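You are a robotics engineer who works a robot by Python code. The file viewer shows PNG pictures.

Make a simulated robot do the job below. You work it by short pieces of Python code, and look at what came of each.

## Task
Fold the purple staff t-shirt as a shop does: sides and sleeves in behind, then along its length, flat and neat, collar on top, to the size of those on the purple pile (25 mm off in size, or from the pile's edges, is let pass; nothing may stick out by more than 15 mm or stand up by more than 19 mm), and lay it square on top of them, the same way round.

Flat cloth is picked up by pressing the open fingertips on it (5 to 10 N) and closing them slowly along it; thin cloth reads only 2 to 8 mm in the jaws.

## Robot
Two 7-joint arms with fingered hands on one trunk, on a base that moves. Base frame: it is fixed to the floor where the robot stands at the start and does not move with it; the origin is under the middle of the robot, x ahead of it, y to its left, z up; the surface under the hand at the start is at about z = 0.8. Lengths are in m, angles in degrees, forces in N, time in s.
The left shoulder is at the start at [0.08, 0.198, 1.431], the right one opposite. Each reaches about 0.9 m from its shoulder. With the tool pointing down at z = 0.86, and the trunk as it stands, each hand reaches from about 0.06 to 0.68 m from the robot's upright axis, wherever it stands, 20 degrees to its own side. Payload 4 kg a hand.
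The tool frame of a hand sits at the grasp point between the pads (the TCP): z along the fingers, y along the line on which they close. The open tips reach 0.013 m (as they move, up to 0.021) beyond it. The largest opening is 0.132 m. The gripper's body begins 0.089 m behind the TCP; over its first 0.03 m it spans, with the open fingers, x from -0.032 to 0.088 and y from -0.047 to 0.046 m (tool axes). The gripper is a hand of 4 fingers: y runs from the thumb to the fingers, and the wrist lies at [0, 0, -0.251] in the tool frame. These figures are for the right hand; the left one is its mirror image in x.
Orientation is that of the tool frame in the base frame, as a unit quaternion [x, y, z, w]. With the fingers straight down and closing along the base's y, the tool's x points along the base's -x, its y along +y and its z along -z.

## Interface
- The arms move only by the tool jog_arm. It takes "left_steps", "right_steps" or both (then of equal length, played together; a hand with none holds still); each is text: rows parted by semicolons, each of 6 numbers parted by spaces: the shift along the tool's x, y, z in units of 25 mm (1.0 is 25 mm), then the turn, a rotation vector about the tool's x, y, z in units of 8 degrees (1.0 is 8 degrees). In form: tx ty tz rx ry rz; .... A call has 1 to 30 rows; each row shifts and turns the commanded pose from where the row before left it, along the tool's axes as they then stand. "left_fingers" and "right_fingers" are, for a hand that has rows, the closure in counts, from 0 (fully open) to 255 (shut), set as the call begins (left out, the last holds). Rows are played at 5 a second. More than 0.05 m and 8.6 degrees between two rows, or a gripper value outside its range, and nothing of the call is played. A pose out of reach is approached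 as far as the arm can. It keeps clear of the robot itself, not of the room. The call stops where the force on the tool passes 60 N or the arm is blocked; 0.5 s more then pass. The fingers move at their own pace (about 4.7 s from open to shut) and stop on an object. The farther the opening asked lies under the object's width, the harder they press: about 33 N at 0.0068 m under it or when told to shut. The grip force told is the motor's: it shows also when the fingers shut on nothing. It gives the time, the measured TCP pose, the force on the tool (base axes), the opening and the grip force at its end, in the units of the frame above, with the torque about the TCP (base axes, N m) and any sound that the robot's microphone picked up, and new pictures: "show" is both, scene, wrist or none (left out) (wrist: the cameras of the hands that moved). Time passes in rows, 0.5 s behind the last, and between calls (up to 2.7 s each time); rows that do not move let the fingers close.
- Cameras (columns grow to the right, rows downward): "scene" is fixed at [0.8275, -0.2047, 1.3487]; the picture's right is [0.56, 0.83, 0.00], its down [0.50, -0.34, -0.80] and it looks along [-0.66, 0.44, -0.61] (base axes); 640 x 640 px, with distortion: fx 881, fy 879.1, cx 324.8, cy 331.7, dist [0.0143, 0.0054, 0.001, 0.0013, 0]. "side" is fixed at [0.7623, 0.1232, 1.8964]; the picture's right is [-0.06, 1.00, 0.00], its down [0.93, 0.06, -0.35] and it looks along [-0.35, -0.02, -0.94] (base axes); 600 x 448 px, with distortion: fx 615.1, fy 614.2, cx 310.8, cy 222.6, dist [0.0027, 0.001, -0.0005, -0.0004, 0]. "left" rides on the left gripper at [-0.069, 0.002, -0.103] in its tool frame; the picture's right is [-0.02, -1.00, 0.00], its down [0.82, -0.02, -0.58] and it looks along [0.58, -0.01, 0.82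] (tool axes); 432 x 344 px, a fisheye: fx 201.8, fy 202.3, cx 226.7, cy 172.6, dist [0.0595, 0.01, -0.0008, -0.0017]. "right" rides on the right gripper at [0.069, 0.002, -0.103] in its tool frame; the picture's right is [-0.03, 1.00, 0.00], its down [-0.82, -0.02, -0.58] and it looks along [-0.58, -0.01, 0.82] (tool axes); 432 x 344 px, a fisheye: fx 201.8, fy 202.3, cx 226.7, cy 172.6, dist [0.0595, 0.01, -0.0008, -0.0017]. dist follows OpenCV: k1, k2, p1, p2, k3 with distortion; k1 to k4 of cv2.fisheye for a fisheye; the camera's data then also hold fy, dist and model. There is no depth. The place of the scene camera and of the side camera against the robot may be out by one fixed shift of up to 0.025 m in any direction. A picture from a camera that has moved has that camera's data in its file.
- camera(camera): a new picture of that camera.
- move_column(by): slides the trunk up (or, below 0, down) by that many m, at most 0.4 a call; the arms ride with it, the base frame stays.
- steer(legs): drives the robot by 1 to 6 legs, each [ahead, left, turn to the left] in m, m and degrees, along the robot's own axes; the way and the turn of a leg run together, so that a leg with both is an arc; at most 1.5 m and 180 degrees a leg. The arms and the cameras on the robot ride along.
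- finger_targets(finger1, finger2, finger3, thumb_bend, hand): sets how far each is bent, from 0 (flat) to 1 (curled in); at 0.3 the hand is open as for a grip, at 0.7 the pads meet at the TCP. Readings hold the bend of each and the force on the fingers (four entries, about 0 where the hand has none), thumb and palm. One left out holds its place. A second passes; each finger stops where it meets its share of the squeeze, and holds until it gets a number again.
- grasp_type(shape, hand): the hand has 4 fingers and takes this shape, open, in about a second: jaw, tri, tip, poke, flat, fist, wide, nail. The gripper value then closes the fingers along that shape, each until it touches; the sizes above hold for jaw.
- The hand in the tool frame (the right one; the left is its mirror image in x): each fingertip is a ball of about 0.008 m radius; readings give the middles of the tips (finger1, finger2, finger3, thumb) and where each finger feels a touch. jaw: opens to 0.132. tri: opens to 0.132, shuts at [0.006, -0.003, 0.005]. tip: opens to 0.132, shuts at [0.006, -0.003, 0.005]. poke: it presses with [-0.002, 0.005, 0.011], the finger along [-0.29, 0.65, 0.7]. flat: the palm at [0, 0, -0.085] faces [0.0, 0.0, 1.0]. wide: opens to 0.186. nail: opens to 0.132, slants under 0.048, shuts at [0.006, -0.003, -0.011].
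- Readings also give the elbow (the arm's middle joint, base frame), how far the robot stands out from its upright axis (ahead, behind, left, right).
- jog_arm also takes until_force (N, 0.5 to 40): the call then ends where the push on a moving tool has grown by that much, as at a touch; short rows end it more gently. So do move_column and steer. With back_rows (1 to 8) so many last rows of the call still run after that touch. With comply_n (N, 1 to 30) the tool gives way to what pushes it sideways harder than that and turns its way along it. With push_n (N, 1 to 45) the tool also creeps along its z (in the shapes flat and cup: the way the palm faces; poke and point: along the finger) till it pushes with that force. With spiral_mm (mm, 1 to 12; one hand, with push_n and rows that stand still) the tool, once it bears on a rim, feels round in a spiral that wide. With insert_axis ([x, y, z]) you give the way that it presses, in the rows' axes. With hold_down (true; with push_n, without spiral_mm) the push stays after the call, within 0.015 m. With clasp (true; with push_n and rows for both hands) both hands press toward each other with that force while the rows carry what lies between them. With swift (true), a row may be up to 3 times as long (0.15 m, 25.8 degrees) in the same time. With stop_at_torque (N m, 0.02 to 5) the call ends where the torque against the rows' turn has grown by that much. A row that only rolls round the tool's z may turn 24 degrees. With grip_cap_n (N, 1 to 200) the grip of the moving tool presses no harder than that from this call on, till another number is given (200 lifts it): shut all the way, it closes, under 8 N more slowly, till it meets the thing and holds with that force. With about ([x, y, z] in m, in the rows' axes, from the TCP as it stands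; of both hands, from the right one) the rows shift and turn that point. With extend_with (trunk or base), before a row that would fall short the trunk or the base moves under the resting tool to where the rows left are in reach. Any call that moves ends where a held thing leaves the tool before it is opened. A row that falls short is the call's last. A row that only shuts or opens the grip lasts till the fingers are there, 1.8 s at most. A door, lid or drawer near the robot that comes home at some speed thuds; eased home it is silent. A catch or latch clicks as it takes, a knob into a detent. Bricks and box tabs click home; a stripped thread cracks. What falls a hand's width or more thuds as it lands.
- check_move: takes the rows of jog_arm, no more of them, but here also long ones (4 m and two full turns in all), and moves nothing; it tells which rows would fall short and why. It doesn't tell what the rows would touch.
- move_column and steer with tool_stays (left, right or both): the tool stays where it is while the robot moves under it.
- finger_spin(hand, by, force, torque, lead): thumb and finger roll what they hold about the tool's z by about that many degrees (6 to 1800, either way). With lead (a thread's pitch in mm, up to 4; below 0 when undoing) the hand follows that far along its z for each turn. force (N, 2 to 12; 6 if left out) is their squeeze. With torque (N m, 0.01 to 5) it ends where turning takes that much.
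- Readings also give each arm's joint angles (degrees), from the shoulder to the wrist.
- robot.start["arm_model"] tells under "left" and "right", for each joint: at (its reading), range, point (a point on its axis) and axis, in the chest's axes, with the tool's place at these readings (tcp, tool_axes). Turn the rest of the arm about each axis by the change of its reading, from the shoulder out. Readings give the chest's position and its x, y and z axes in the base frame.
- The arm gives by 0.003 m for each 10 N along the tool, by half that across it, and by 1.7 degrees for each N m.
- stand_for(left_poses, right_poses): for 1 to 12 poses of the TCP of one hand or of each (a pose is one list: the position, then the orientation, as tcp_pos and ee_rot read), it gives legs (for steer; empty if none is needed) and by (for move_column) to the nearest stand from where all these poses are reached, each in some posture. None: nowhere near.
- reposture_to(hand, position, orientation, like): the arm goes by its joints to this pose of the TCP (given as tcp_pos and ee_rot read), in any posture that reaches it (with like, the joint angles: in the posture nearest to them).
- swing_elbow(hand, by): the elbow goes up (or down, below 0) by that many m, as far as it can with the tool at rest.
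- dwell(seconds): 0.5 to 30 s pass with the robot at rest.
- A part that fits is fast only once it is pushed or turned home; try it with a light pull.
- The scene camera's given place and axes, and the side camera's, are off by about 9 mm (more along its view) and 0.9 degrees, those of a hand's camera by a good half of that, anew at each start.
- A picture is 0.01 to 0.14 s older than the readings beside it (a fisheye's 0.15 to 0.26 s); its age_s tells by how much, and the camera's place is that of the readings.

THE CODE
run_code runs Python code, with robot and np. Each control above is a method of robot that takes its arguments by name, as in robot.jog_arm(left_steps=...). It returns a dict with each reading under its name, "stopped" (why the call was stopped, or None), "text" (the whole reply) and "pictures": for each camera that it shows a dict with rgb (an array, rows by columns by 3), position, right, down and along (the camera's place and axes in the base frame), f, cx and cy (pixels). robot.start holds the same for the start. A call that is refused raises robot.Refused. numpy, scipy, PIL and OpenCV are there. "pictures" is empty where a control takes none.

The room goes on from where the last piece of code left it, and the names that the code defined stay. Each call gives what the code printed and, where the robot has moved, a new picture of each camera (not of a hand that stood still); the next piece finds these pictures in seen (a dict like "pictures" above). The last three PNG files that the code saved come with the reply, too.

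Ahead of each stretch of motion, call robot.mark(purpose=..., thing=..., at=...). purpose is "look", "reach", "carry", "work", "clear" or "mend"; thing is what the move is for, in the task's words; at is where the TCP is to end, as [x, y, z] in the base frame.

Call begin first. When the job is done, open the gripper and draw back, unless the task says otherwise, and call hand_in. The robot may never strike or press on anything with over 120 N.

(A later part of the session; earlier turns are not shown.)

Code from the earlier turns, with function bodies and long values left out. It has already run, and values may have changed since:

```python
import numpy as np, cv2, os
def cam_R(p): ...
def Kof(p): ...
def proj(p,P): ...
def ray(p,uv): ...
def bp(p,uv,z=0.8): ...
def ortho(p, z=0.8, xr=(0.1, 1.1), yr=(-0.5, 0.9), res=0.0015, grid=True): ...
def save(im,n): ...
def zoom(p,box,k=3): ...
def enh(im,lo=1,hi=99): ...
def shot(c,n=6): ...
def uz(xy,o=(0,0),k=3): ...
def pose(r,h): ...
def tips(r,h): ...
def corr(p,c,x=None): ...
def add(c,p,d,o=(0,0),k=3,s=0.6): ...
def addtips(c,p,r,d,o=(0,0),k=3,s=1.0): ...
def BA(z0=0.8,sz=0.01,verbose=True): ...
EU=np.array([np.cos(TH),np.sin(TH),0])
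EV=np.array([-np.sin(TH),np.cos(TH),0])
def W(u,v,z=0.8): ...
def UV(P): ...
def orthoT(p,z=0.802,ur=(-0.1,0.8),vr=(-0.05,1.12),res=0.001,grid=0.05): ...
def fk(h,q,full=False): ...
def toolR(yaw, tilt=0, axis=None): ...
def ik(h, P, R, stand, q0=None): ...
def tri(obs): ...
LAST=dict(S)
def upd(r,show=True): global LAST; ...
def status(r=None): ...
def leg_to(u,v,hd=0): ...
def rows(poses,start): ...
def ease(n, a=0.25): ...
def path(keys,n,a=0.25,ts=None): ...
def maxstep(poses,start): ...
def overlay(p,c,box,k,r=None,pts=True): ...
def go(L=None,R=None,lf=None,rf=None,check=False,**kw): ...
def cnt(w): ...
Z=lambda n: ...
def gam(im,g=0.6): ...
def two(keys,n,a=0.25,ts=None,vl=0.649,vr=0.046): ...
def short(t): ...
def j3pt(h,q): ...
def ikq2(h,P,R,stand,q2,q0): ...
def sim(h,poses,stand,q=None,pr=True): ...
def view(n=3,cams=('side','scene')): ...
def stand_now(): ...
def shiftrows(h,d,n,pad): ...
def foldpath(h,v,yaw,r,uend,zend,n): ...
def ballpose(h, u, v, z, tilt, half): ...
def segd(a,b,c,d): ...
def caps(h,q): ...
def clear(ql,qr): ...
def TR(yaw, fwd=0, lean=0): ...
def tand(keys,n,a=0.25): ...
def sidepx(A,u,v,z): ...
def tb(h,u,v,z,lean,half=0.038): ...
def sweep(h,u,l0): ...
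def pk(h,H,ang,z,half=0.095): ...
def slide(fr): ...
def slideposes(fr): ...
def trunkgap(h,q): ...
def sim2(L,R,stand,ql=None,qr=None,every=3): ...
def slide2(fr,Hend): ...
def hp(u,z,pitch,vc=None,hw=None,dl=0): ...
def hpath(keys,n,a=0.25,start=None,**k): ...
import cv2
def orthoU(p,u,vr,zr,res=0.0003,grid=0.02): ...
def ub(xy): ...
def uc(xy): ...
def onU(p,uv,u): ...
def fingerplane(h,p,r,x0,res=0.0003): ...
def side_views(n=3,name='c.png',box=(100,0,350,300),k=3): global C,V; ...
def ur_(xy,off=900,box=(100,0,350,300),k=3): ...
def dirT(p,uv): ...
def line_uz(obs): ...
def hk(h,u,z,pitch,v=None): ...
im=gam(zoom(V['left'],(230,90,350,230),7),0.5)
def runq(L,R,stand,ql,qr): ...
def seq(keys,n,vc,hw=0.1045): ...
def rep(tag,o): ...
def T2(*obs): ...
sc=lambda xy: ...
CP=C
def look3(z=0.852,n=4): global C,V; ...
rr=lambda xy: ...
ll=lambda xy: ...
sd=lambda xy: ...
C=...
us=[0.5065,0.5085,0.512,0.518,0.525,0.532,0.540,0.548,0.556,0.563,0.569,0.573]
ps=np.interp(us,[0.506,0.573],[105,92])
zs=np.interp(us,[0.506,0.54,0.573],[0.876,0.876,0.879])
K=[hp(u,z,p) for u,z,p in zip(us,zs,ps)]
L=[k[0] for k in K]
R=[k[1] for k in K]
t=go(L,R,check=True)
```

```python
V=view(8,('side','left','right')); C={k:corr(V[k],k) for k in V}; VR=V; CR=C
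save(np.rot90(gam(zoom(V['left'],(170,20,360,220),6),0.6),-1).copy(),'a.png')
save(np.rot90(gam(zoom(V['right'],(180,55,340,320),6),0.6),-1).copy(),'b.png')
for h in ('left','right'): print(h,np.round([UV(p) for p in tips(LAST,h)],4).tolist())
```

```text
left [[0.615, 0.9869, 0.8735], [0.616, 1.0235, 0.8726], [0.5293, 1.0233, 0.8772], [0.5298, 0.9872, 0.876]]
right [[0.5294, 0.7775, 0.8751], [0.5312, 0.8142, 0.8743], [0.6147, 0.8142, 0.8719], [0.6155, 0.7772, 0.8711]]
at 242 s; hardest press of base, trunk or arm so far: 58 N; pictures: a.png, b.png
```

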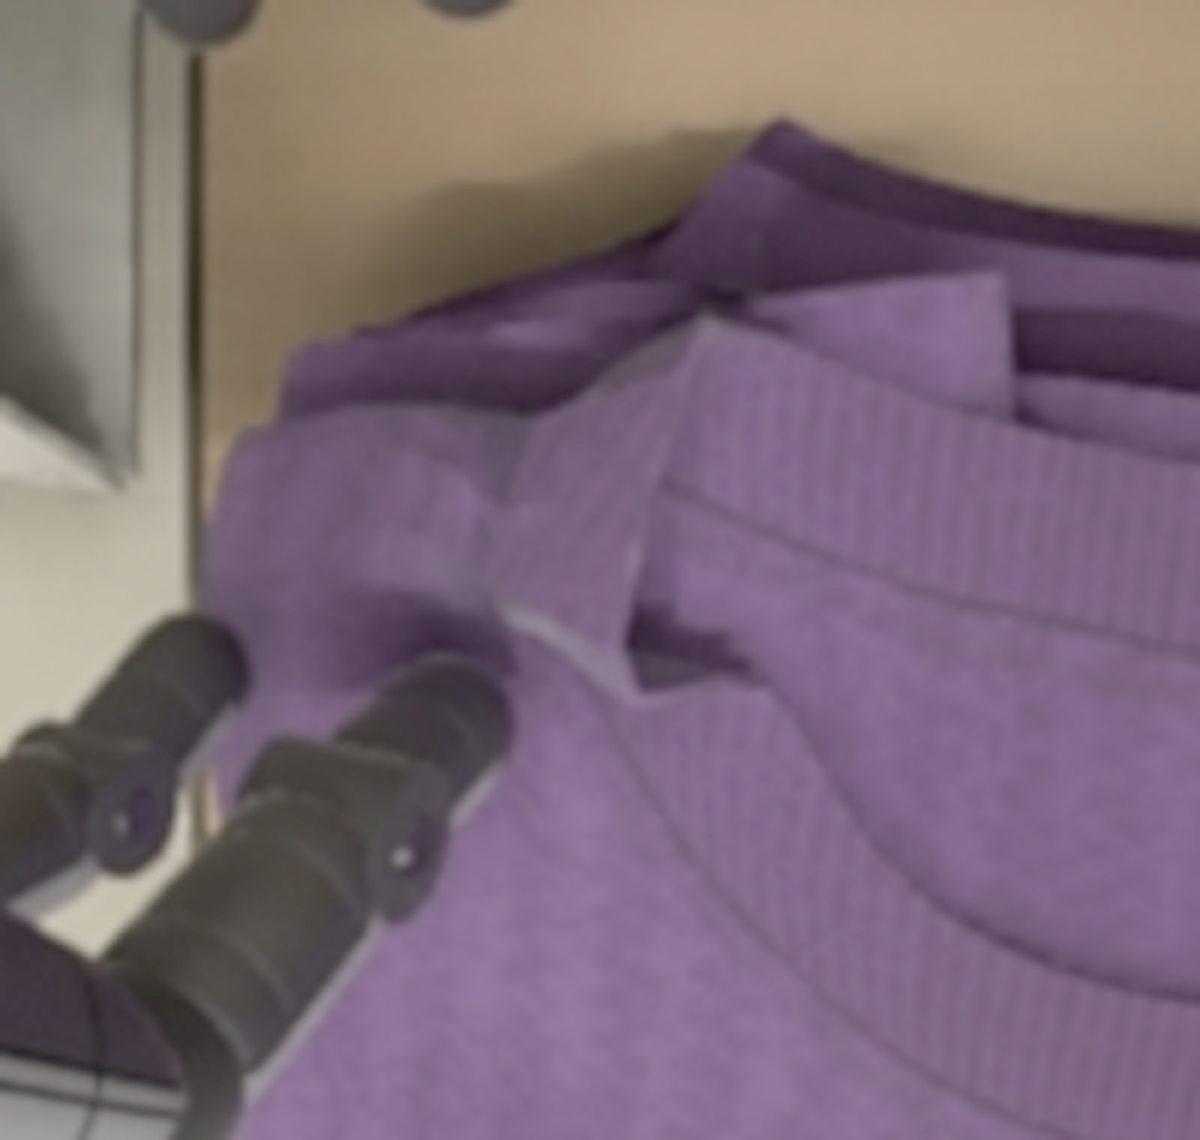

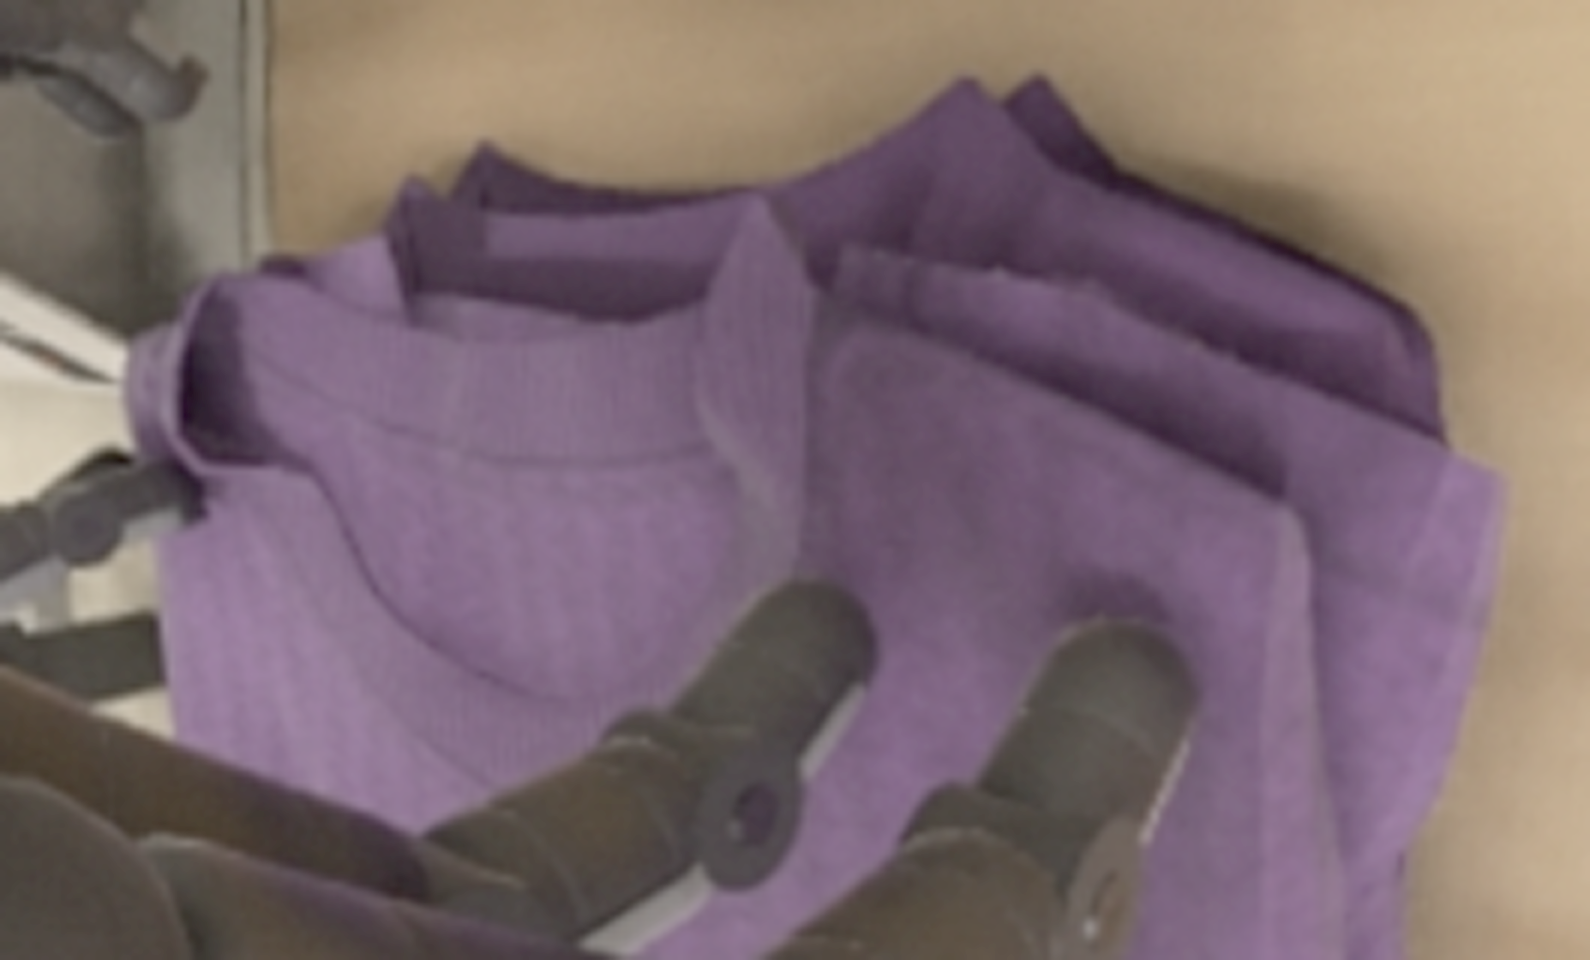

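```python
K=[hp(0.573,0.879,92),hp(0.560,0.884,92),hp(0.53,0.92,90,0.885,0.105),hp(0.43,0.985,85,0.83,0.11)]
K[0]=(pose(LAST,'left'),pose(LAST,'right'))
L=path([k[0] for k in K],14); R=path([k[1] for k in K],14)
sim2(L,R,stand_now(),every=3)
t=go(L,R,check=True); print(short(t))
print([np.round(UV(p[0]),3).tolist() for p in L])
```

```text
0 [-9, 22, 45, 27, 40, -118, 49] 0 [-11, 23, 40, 32, 139, 120, -30] 0 (0.069, 'cam', 'wrist') (0.141, 0.143)
   3 [-11, 10, 58, 32, 44, -125, 55] 0 [-10, 11, 53, 38, 134, 129, -36] 0 (0.068, 'cam', 'wrist') (0.117, 0.119)
   6 [-14, -2, 71, 37, 48, -132, 62] 0 [-9, -3, 67, 44, 128, 137, -43] 0 (0.071, 'cam', 'wrist') (0.094, 0.091)
   9 [-18, -14, 82, 42, 51, -137, 69] 0 [-7, -17, 80, 51, 124, 142, -49] 0 (0.075, 'cam', 'wrist') (0.074, 0.061)
   12 [-22, -24, 90, 47, 52, -139, 75] 0 [-4, -30, 88, 59, 122, 145, -54] 0 (0.079, 'cam', 'wrist') (0.065, 0.033)
   13 [-23, -25, 91, 48, 52, -139, 75] 0 [-4, -32, 88, 60, 122, 145, -54] 0 (0.079, 'cam', 'wrist') (0.067, 0.03)
   worst arms 0.067 trunk 0.03
every row is in reach
[[0.567, 1.005, 0.881], [0.559, 1.004, 0.885], [0.549, 1.001, 0.894], [0.54, 0.996, 0.908], [0.53, 0.99, 0.92], [0.519, 0.984, 0.93], [0.507, 0.979, 0.94], [0.494, 0.972, 0.949], [0.482, 0.966, 0.958], [0.469, 0.96, 0.966], [0.455, 0.953, 0.974], [0.443, 0.946, 0.98], [0.434, 0.942, 0.983], [0.43, 0.94, 0.985]]
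at 242 s; hardest press of base, trunk or arm so far: 58 N; pictures: scene, side
```

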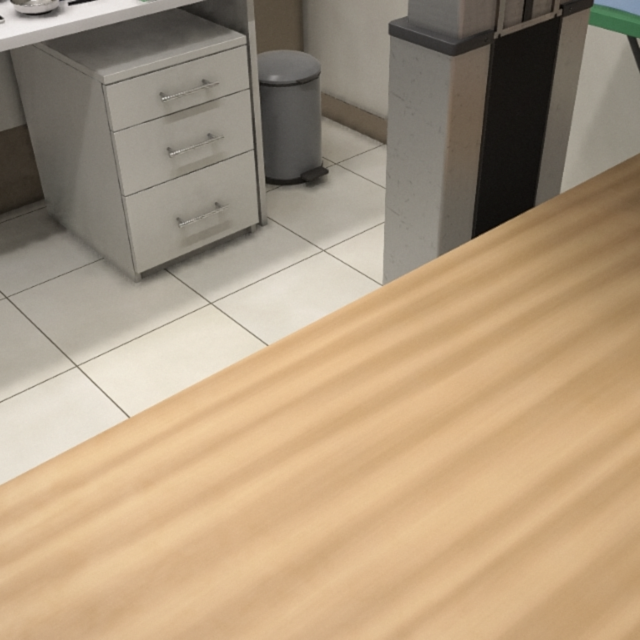

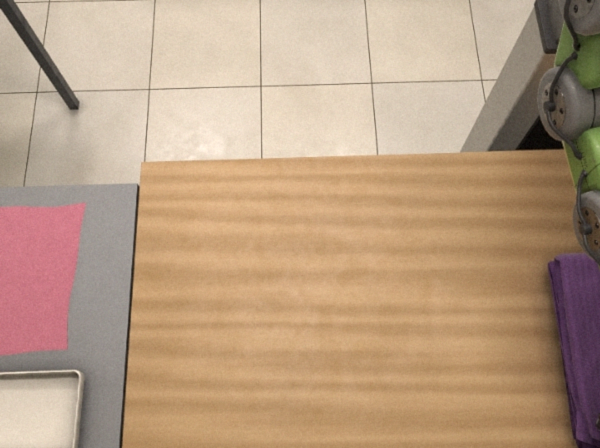

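```python
K=[(pose(LAST,'left'),pose(LAST,'right')),hp(0.566,0.887,92),hp(0.535,0.925,89,0.888,0.105),hp(0.44,0.975,83,0.85,0.108)]
L=path([k[0] for k in K],13); R=path([k[1] for k in K],13)
sim2(L,R,stand_now(),every=4)
t=go(L,R,check=True); print(short(t))
if 'every row is in reach' in t:
    robot.mark(purpose="clear", thing="folded purple t-shirt", at=[float(x) for x in L[-1][0]])
    r=go(L,R,lf=0,rf=0)
    look3(n=6); VS=V; CS=C
```

```text
0 [-9, 22, 45, 27, 40, -118, 49] 0 [-11, 24, 40, 32, 139, 121, -30] 0 (0.068, 'cam', 'wrist') (0.142, 0.144)
   4 [-12, 6, 63, 34, 45, -128, 57] 0 [-10, 6, 58, 41, 132, 132, -38] 0 (0.069, 'cam', 'wrist') (0.109, 0.111)
   8 [-16, -12, 78, 44, 49, -134, 65] 0 [-9, -13, 75, 52, 126, 139, -45] 0 (0.072, 'cam', 'wrist') (0.076, 0.07)
   12 [-20, -26, 87, 52, 49, -136, 70] 0 [-7, -29, 83, 63, 124, 142, -48] 0 (0.075, 'cam', 'wrist') (0.062, 0.038)
   worst arms 0.067 trunk 0.038
every row is in reach
t 244.8 stopped None
  left uvz [0.4387 0.9577 0.9741] F [0.4, 2.5, 0.6] w 0.1316 gf 0.0 ff [0.1, 0.0, 0.0, 0.0, 0.0, 0.1] q [-20, -26, 85, 56, 50, -138, 71]
  right uvz [0.4398 0.7421 0.9759] F [0.1, 1.8, -0.1] w 0.1316 gf 0.0 ff [0.1, 0.0, 0.0, 0.0, 0.0, 0.0] q [-8, -29, 83, 63, 123, 143, -49]
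  base [-0.032  0.892] 0.2 chest z 1.3367
at 245 s; hardest press of base, trunk or arm so far: 58 N; pictures: scene, right, left, side, a.png, c.png, b.png
```

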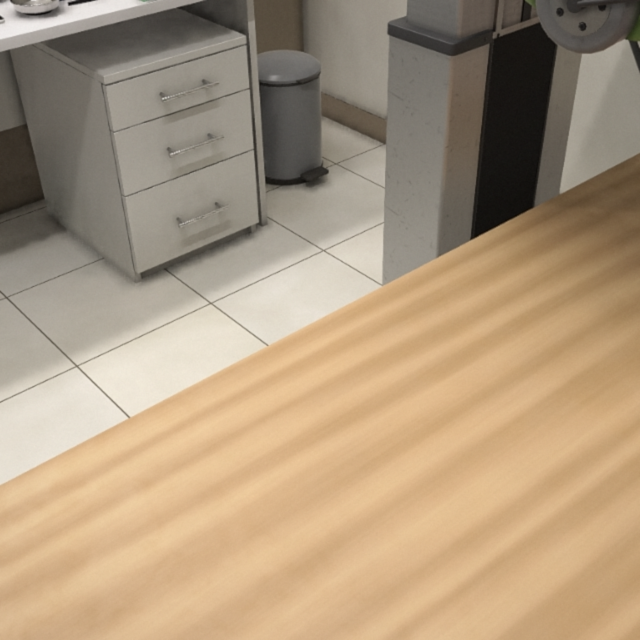

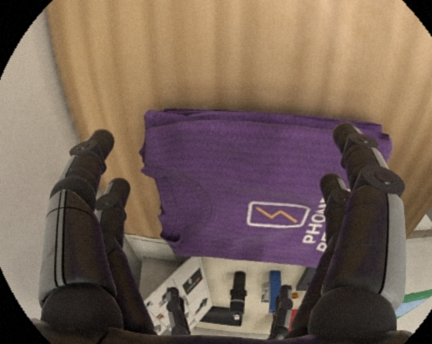

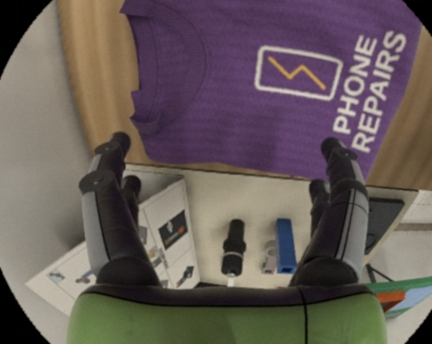

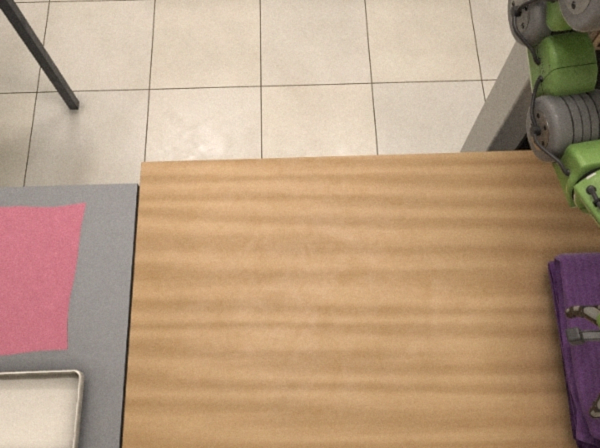

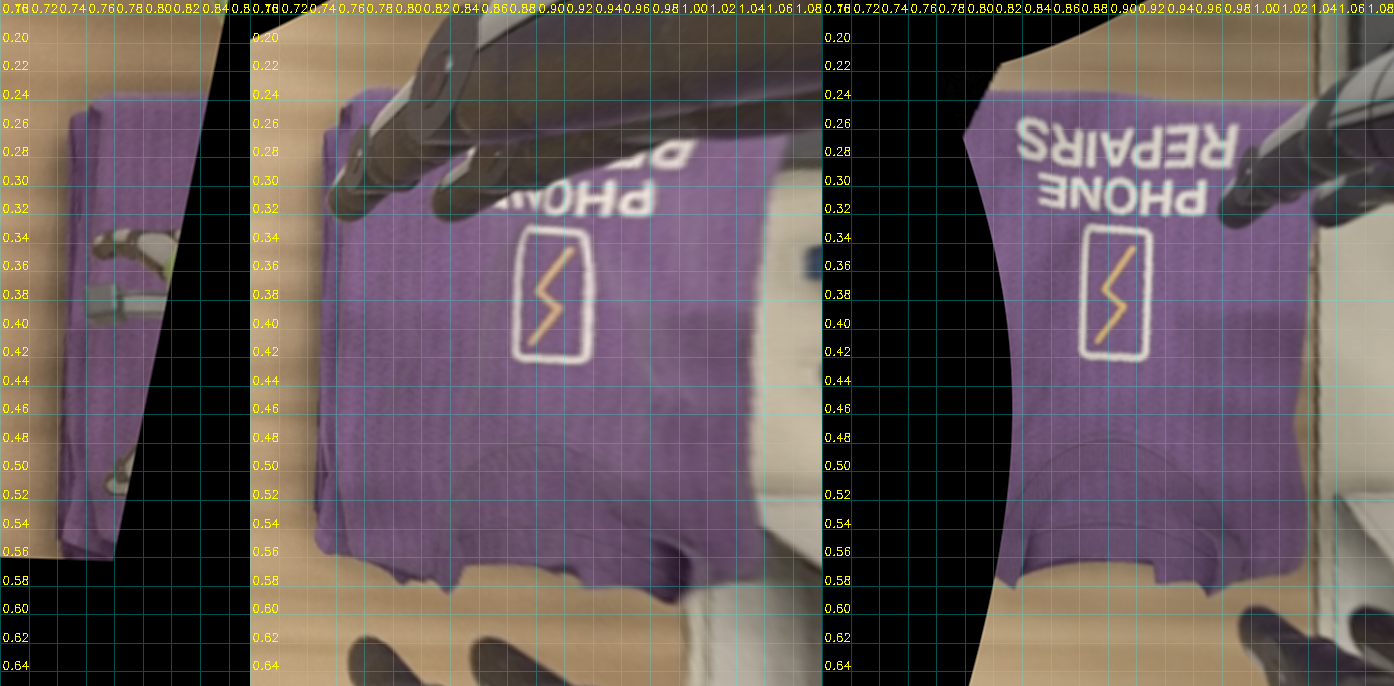

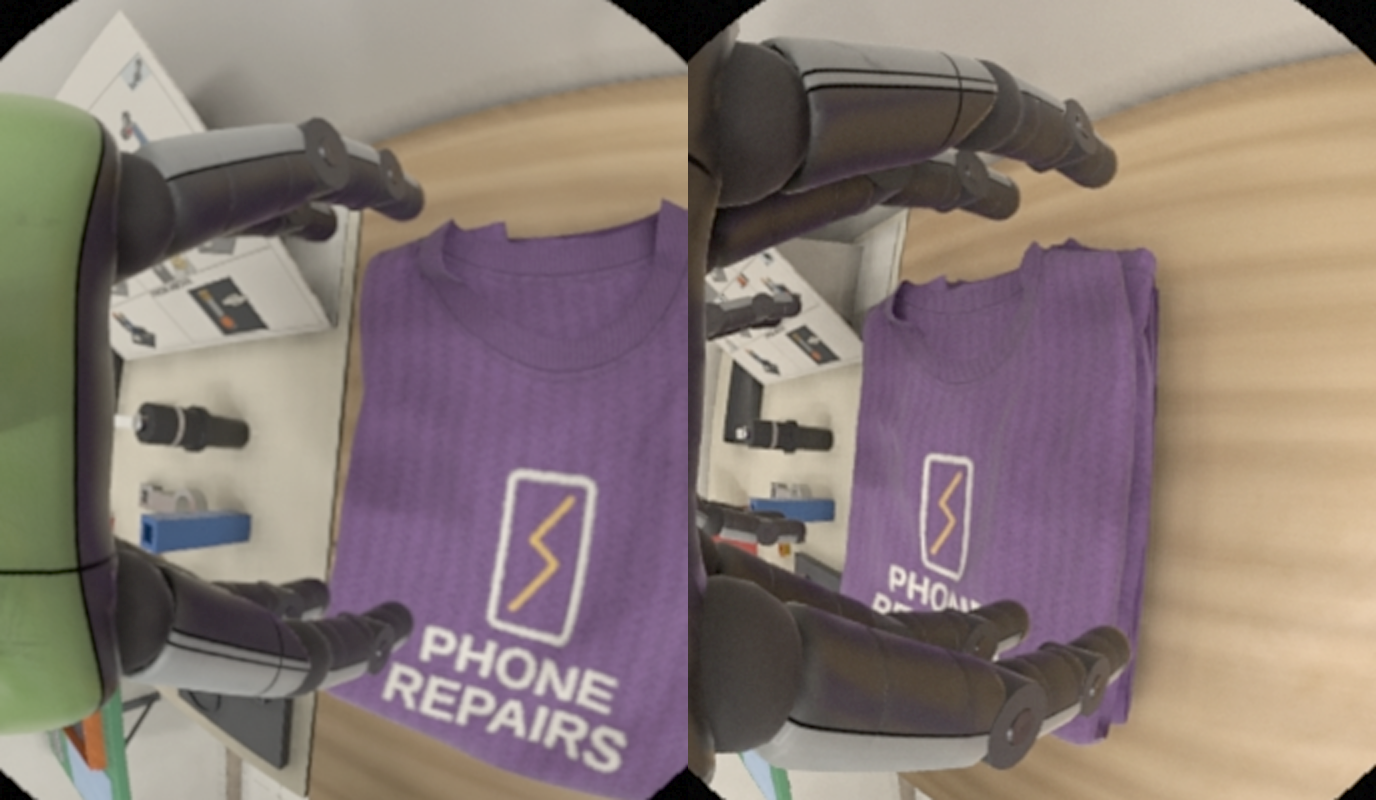

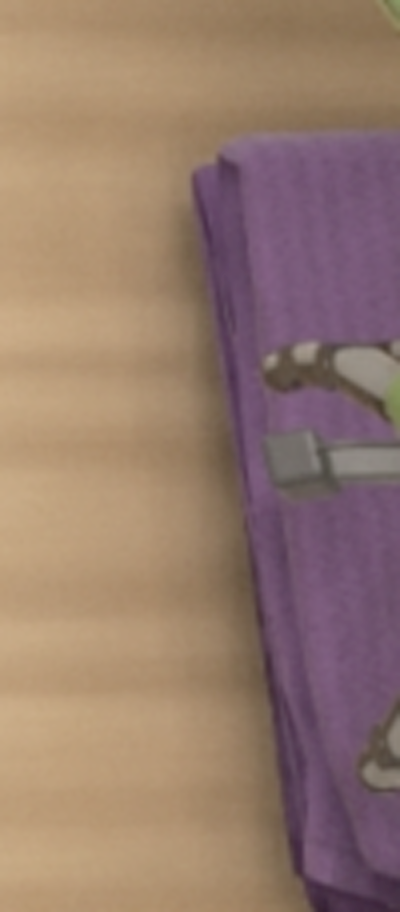

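```python
V=view(24,('left','right','side')); C={k:corr(V[k],k) for k in V}; VS=V; CS=C
def rawortho(p,z,ur,vr,res):
    us=np.arange(ur[0],ur[1],res); vs=np.arange(vr[0],vr[1],res)
    VV,UU=np.meshgrid(vs,us)
    P=np.array(W(0,0,0))[None,:]+UU.ravel()[:,None]*np.array(EU)[None,:]+VV.ravel()[:,None]*np.array(EV)[None,:]+np.array([0,0,z])[None,:]
    q=proj(p,P).astype(np.float32)
    return cv2.remap(np.ascontiguousarray(p['rgb']),np.ascontiguousarray(q[:,0].reshape(VV.shape)),np.ascontiguousarray(q[:,1].reshape(VV.shape)),cv2.INTER_CUBIC)
def sweep(pa,pb,ur,vr,zs,res=0.001,sig=7):
    S=[]
    for z in zs:
        a=rawortho(pa,z,ur,vr,res).astype(np.float32).mean(2); b=rawortho(pb,z,ur,vr,res).astype(np.float32).mean(2)
        a=np.log(a+5); b=np.log(b+5)
        a=cv2.GaussianBlur(a,(0,0),1.2)-cv2.GaussianBlur(a,(0,0),5); b=cv2.GaussianBlur(b,(0,0),1.2)-cv2.GaussianBlur(b,(0,0),5)
        g=lambda x: cv2.GaussianBlur(x,(0,0),sig)
        S.append(g(a*b)/np.sqrt(g(a*a)*g(b*b)+1e-12))
    return np.array(S)
zs=np.arange(0.835,0.892,0.001)
S=sweep(C['left'],C['right'],(0.22,0.61),(0.80,1.06),zs,sig=9)
Zm=zs[S.argmax(0)]; Q=S.max(0)
import matplotlib; matplotlib.use('Agg'); import matplotlib.pyplot as plt
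fig,ax=plt.subplots(1,2,figsize=(13,9))
im=ax[0].imshow(np.where(Q>0.4,Zm,np.nan),extent=(0.80,1.06,0.61,0.22),cmap='turbo',vmin=0.835,vmax=0.89); plt.colorbar(im,ax=ax[0])
ax[1].imshow(gam(rawortho(C['left'],0.855,(0.22,0.61),(0.80,1.06),0.0005),0.7),extent=(0.80,1.06,0.61,0.22))
plt.tight_layout(); plt.savefig('a.png',dpi=100); plt.close()
save(np.rot90(gam(zoom(V['left'],(110,0,230,180),7),0.6),-1).copy(),'b.png')
save(np.rot90(gam(zoom(V['right'],(125,95,235,275),7),0.6),-1).copy(),'c.png')
print({k:np.round(UV(C[k]['position']),4) for k in C})
```

```text
Traceback (most recent call last):
  File "code93", line 20, in <module>
    import matplotlib; matplotlib.use('Agg'); import matplotlib.pyplot as plt
    ^^^^^^^^^^^^^^^^^
ModuleNotFoundError: No module named 'matplotlib'
at 245 s; hardest press of base, trunk or arm so far: 58 N; pictures: none, as the robot has not moved
```

```python
def hmap(Zm,Q,ur,vr,thr=0.4,k=2,lo=0.835,hi=0.89,step=20):
    c=cv2.applyColorMap(np.clip((Zm-lo)/(hi-lo)*255,0,255).astype(np.uint8),cv2.COLORMAP_TURBO)[:,:,::-1].copy()
    c[Q<thr]=60
    c=cv2.resize(c,None,fx=k,fy=k,interpolation=cv2.INTER_NEAREST)
    for i in range(step//2,Zm.shape[0],step):
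        for j in range(step//2,Zm.shape[1],step):
            if Q[i,j]>=thr: cv2.putText(c,'%d'%round((Zm[i,j]-0.8)*1000),(j*k-9,i*k+5),0,0.45,(0,0,0),1,cv2.LINE_AA)
    return c
ur,vr=(0.22,0.61),(0.80,1.06)
a=hmap(Zm,Q,ur,vr); b=gam(rawortho(C['left'],0.855,ur,vr,0.0005),0.7); b2=gam(rawortho(C['right'],0.855,ur,vr,0.0005),0.7)
H=min(a.shape[0],b.shape[0]); save(np.hstack([a[:H],b[:H],b2[:H]]),'a.png')
save(np.rot90(gam(zoom(V['left'],(110,0,230,180),7),0.6),-1).copy(),'b.png')
save(np.rot90(gam(zoom(V['right'],(125,95,235,275),7),0.6),-1).copy(),'c.png')
print({k:np.round(UV(C[k]['position']),4) for k in C})
```

```text
{'left': array([0.4257, 0.8825, 1.0849]), 'right': array([0.4243, 0.678 , 1.0725]), 'side': array([0.5573, 0.3116, 1.9007])}
at 245 s; hardest press of base, trunk or arm so far: 58 N; pictures: a.png, b.png, c.png
```

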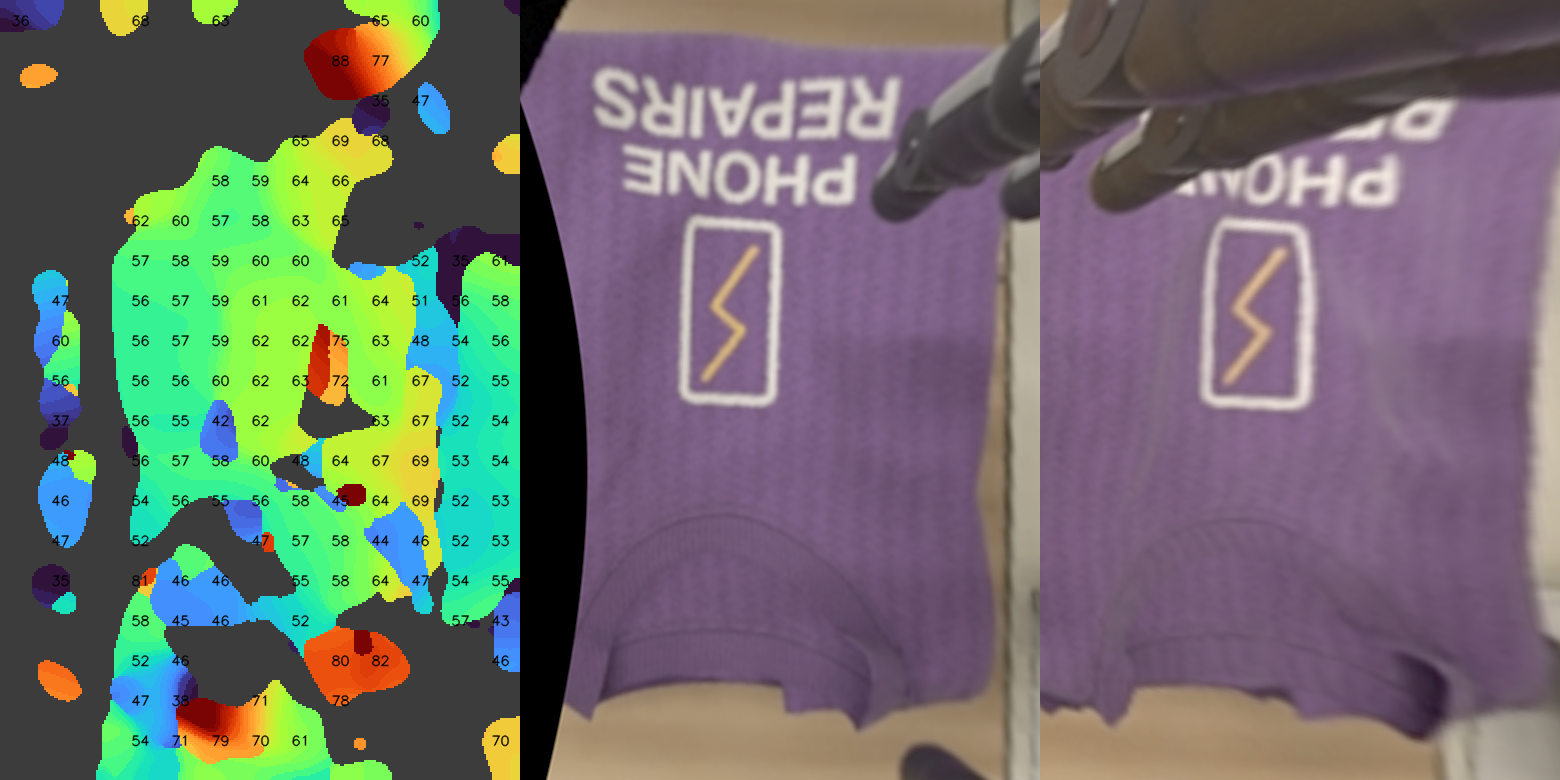

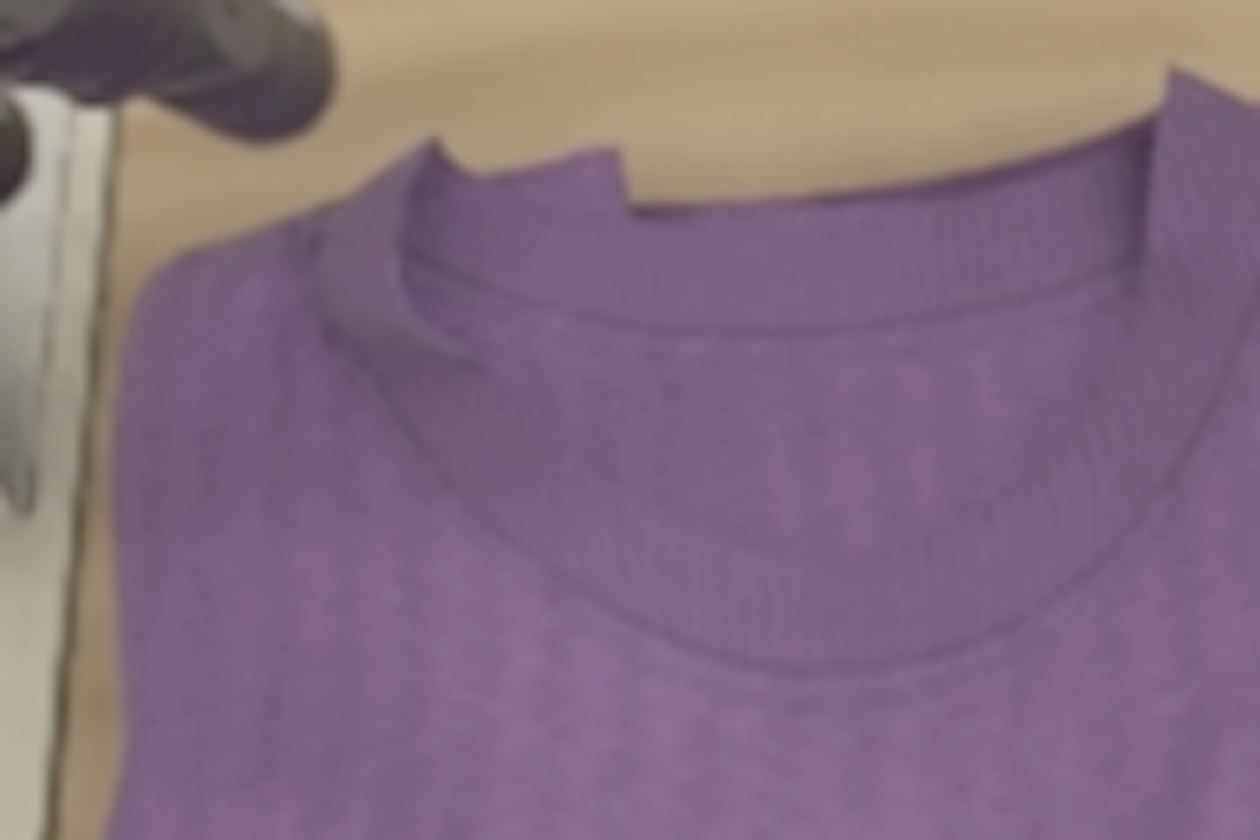

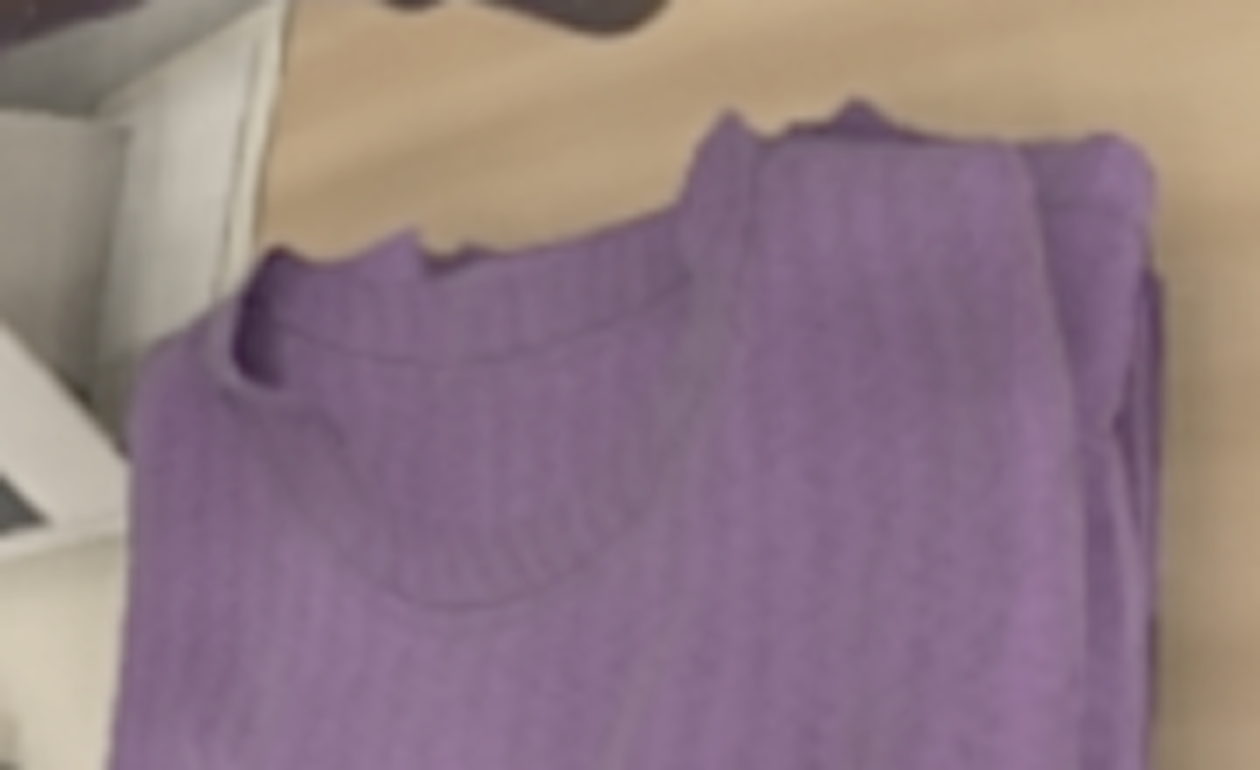

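```python
ll=lambda xy: ur_(xy,0,(110,0,230,180),7); rr=lambda xy: ur_(xy,0,(125,95,235,275),7)
for nm,(a,b) in {'collar tip L':((433,138),(275,247)),'flap corner':((617,148),(413,231)),'collar tip R':((1172,68),(731,112)),'arch top':((400,270),(233,345)),'arch foot':((470,358),(290,388)),'front neck low':((850,672),(460,605)),'shoulder corner L':((160,272),(140,355))}.items():
    print(nm,T2((C['left'],ll(a)),(C['right'],rr(b))))
# with the earlier close views
l6=lambda xy: ur_(xy,0,(170,20,360,220),6); r6=lambda xy: ur_(xy,0,(180,55,340,320),6)
print('--- earlier close views')
for nm,(a,b) in {'pile top collar tip L':((750,165),(412,178)),'pile low collar tip L':((783,120),(486,143)),'collar tip L':((708,315),(222,278)),'flap corner':((1002,273),(385,238)),'arch':((625,650),(172,428)),'arch kink':((640,697),(205,470)),'arch foot':((765,688),(312,475))}.items():
    print(nm,T2((CR['left'],l6(a)),(CR['right'],r6(b))))
print('--- right cam, two poses')
for nm,(a,b) in {'hem corner R':((1500,478),(1150,160)),'shoulder corner R':((1290,505),(1015,147)),'collar tip R':((760,197),(731,112)),'pile collar tip R':((965,78),(856,98))}.items():
    print(nm,T2((CR['right'],r6(a)),(C['right'],rr(b))))
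```

```text
collar tip L (array([0.5744, 0.9622, 0.873 ]), [[-1.1, 0.2], [0.8, -0.2]])
flap corner (array([0.5793, 0.9335, 0.8519]), [[-0.9, 0.1], [0.7, -0.2]])
collar tip R (array([0.5812, 0.8344, 0.8546]), [[-0.9, 0.0], [0.7, -0.2]])
arch top (array([0.5455, 0.9658, 0.879 ]), [[-1.8, 0.2], [1.2, -0.3]])
arch foot (array([0.5352, 0.9578, 0.8654]), [[-2.7, 0.2], [1.9, -0.3]])
front neck low (array([0.4772, 0.8954, 0.8613]), [[-1.4, -0.0], [1.0, -0.1]])
shoulder corner L (array([0.555 , 1.0156, 0.8765]), [[-1.2, 0.2], [0.8, -0.2]])
--- earlier close views
pile top collar tip L (array([0.596 , 0.9702, 0.8199]), [[-1.1, -0.0], [0.7, -0.1]])
pile low collar tip L (array([0.605 , 0.9696, 0.7988]), [[-0.9, -0.0], [0.6, -0.1]])
collar tip L (array([0.5753, 0.9627, 0.8711]), [[-0.4, -0.0], [0.2, 0.0]])
flap corner (array([0.5809, 0.9345, 0.8498]), [[-1.3, -0.1], [0.7, -0.0]])
arch (array([0.5452, 0.9661, 0.8828]), [[-3.2, -0.6], [1.6, 0.4]])
arch kink (array([0.5371, 0.9665, 0.876 ]), [[-1.3, -0.2], [0.7, 0.2]])
arch foot (array([0.5339, 0.9575, 0.8566]), [[-1.8, -0.3], [1.0, 0.2]])
--- right cam, two poses
hem corner R (array([0.5495, 0.7453, 0.8534]), [[-0.0, -0.0], [0.0, 0.0]])
shoulder corner R (array([0.5489, 0.7637, 0.8682]), [[0.3, 1.7], [-0.2, -0.8]])
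collar tip R (array([0.582 , 0.8344, 0.8556]), [[0.0, -0.3], [-0.0, 0.2]])
pile collar tip R (array([0.5997, 0.823 , 0.8221]), [[0.0, 0.2], [0.0, -0.1]])
at 245 s; hardest press of base, trunk or arm so far: 58 N; pictures: none, as the robot has not moved
```

```python
a=gam(rawortho(CP['right'],0.828,(0.50,0.62),(0.73,1.06),0.0004),0.7); b=gam(rawortho(CP['left'],0.828,(0.50,0.62),(0.73,1.06),0.0004),0.7)
c=gam(rawortho(CR['right'],0.828,(0.50,0.62),(0.73,1.06),0.0004),0.7); d=gam(rawortho(CR['left'],0.828,(0.50,0.62),(0.73,1.06),0.0004),0.7)
def grid(im,ur,vr,res,g=0.02):
    o=im.copy()
    for u in np.arange(np.ceil(ur[0]/g)*g,ur[1],g):
        y=int(round((u-ur[0])/res)); cv2.line(o,(0,y),(o.shape[1],y),(0,255,255),1); cv2.putText(o,'%.2f'%u,(2,y-2),0,0.4,(255,255,0),1)
    for v in np.arange(np.ceil(vr[0]/g)*g,vr[1],g):
        x=int(round((v-vr[0])/res)); cv2.line(o,(x,0),(x,o.shape[0]),(0,255,255),1); cv2.putText(o,'%.2f'%v,(x+2,12),0,0.4,(255,255,0),1)
    return cv2.addWeighted(im,0.6,o,0.4,0)
G=lambda x: grid(x,(0.50,0.62),(0.73,1.06),0.0004)
save(np.vstack([np.hstack([G(a),G(b)]),np.hstack([G(c),G(d)])]),'a.png')
def hk2(h,u,v,z,pitch=90): return (np.array(W(u,v,z)), hp(u,z,pitch)[0 if h=='left' else 1][1])
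KL=[pose(LAST,'left'),hk2('left',0.468,0.984,0.915),hk2('left',0.473,0.988,0.885),hk2('left',0.473,0.988,0.864)]
KR=[pose(LAST,'right'),hk2('right',0.462,0.792,0.915),hk2('right',0.466,0.80,0.885),hk2('right',0.466,0.80,0.864)]
L=path(KL,11); R=path(KR,11)
sim2(L,R,stand_now(),every=3); print(short(go(L,R,check=True)))
```

```text
0 [-20, -24, 84, 54, 50, -137, 71] 0 [-8, -27, 82, 61, 123, 142, -48] 0 (0.073, 'cam', 'wrist') (0.059, 0.042)
   3 [-16, -17, 77, 49, 50, -135, 66] 0 [-11, -19, 75, 56, 125, 140, -43] 0 (0.061, 'cam', 'wrist') (0.068, 0.06)
   6 [-14, -10, 70, 45, 48, -131, 62] 0 [-13, -11, 66, 52, 129, 136, -38] 0 (0.051, 'cam', 'wrist') (0.077, 0.076)
   9 [-14, -9, 63, 46, 44, -124, 57] 0 [-14, -9, 59, 52, 134, 128, -32] 0 (0.047, 'cam', 'wrist') (0.081, 0.081)
   10 [-14, -9, 62, 46, 43, -124, 56] 0 [-14, -9, 58, 52, 135, 127, -31] 0 (0.047, 'cam', 'wrist') (0.081, 0.081)
   worst arms 0.047 trunk 0.042
every row is in reach
at 245 s; hardest press of base, trunk or arm so far: 58 N; pictures: scene, side, a.png
```

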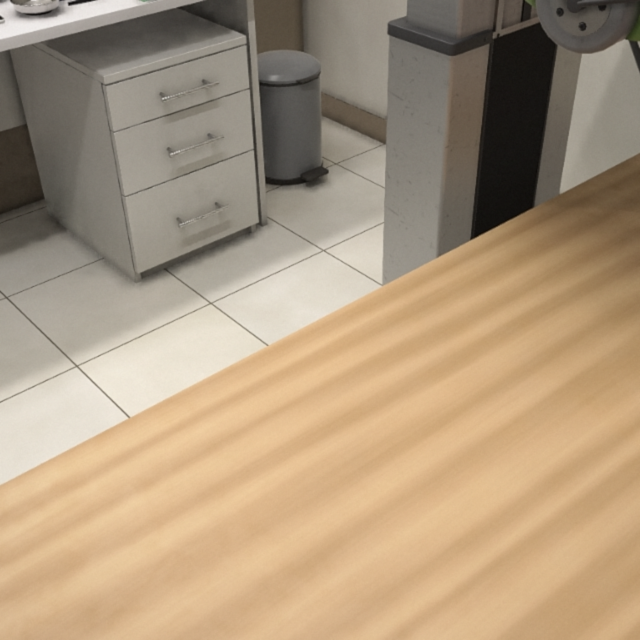

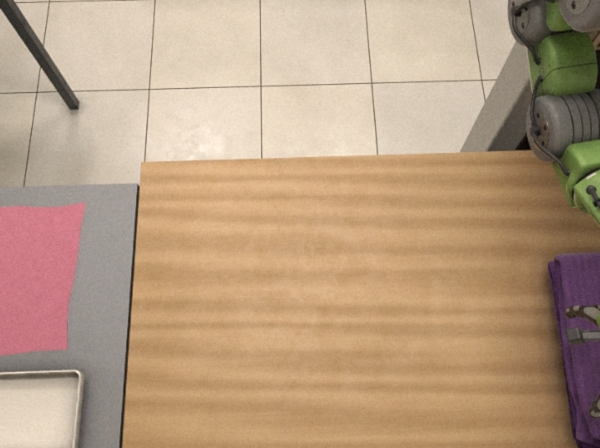

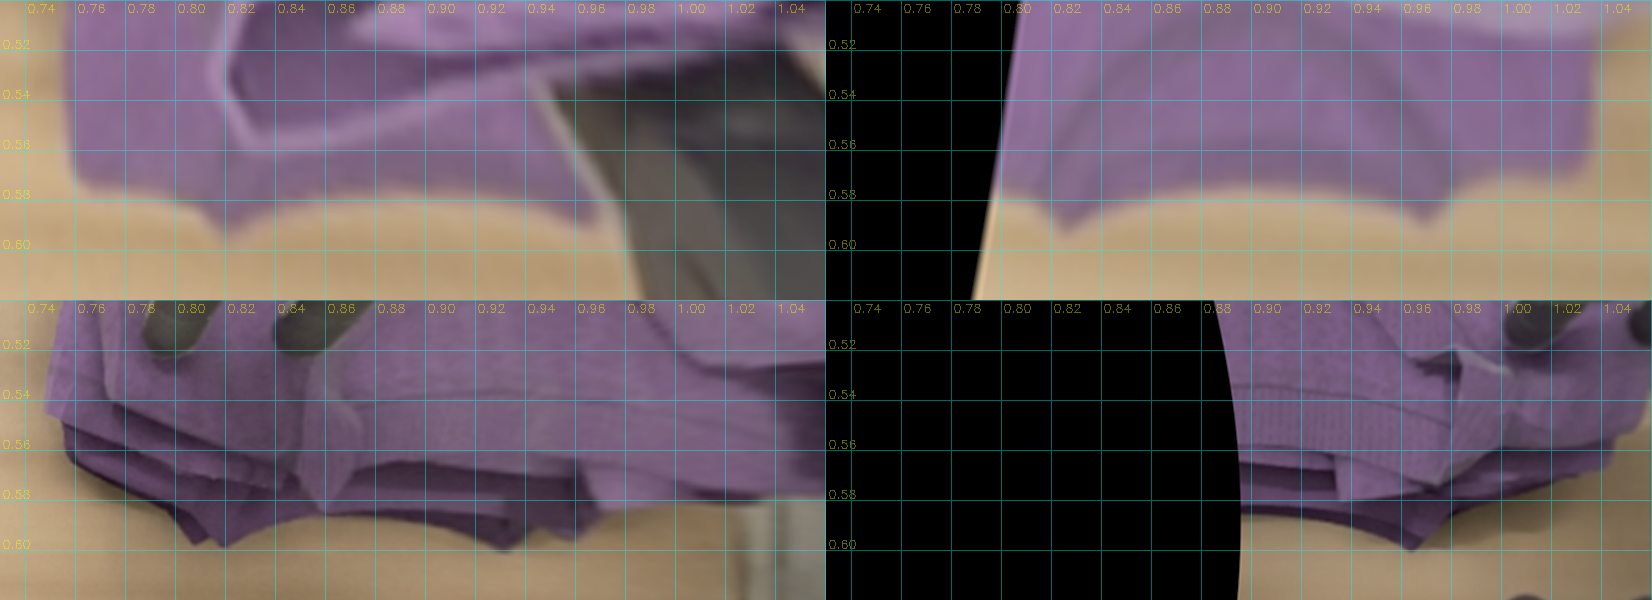

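```python
robot.mark(purpose="reach", thing="shoulders of the folded purple t-shirt", at=[float(x) for x in L[-1][0]])
r=go(L,R)
look3(n=5); VT=V; CT=C
for h in ('left','right'): print(h,np.round([UV(p) for p in tips(LAST,h)],4).tolist())
```

```text
t 247.5 stopped None
  left uvz [0.4736 0.9882 0.8649] F [-0.4, -0.4, 2.8] w 0.1316 gf 0.0 ff [0.0, 0.0, 0.0, 0.1, 0.0, 0.0] q [-13, -10, 64, 45, 43, -123, 56]
  right uvz [0.4663 0.8002 0.8647] F [0.0, 1.0, 2.2] w 0.1316 gf 0.0 ff [0.0, 0.0, 0.1, 0.0, 0.0, 0.0] q [-14, -9, 58, 54, 134, 128, -31]
  base [-0.032  0.892] 0.2 chest z 1.3368
left [[0.5478, 0.97, 0.8613], [0.5474, 1.0062, 0.8602], [0.4, 1.006, 0.8597], [0.3996, 0.9703, 0.8595]]
right [[0.3919, 0.7818, 0.8595], [0.3921, 0.8182, 0.8593], [0.5407, 0.8178, 0.8607], [0.5408, 0.7811, 0.8599]]
at 248 s; hardest press of base, trunk or arm so far: 58 N; pictures: scene, right, left, side, a.png, c.png, b.png
```

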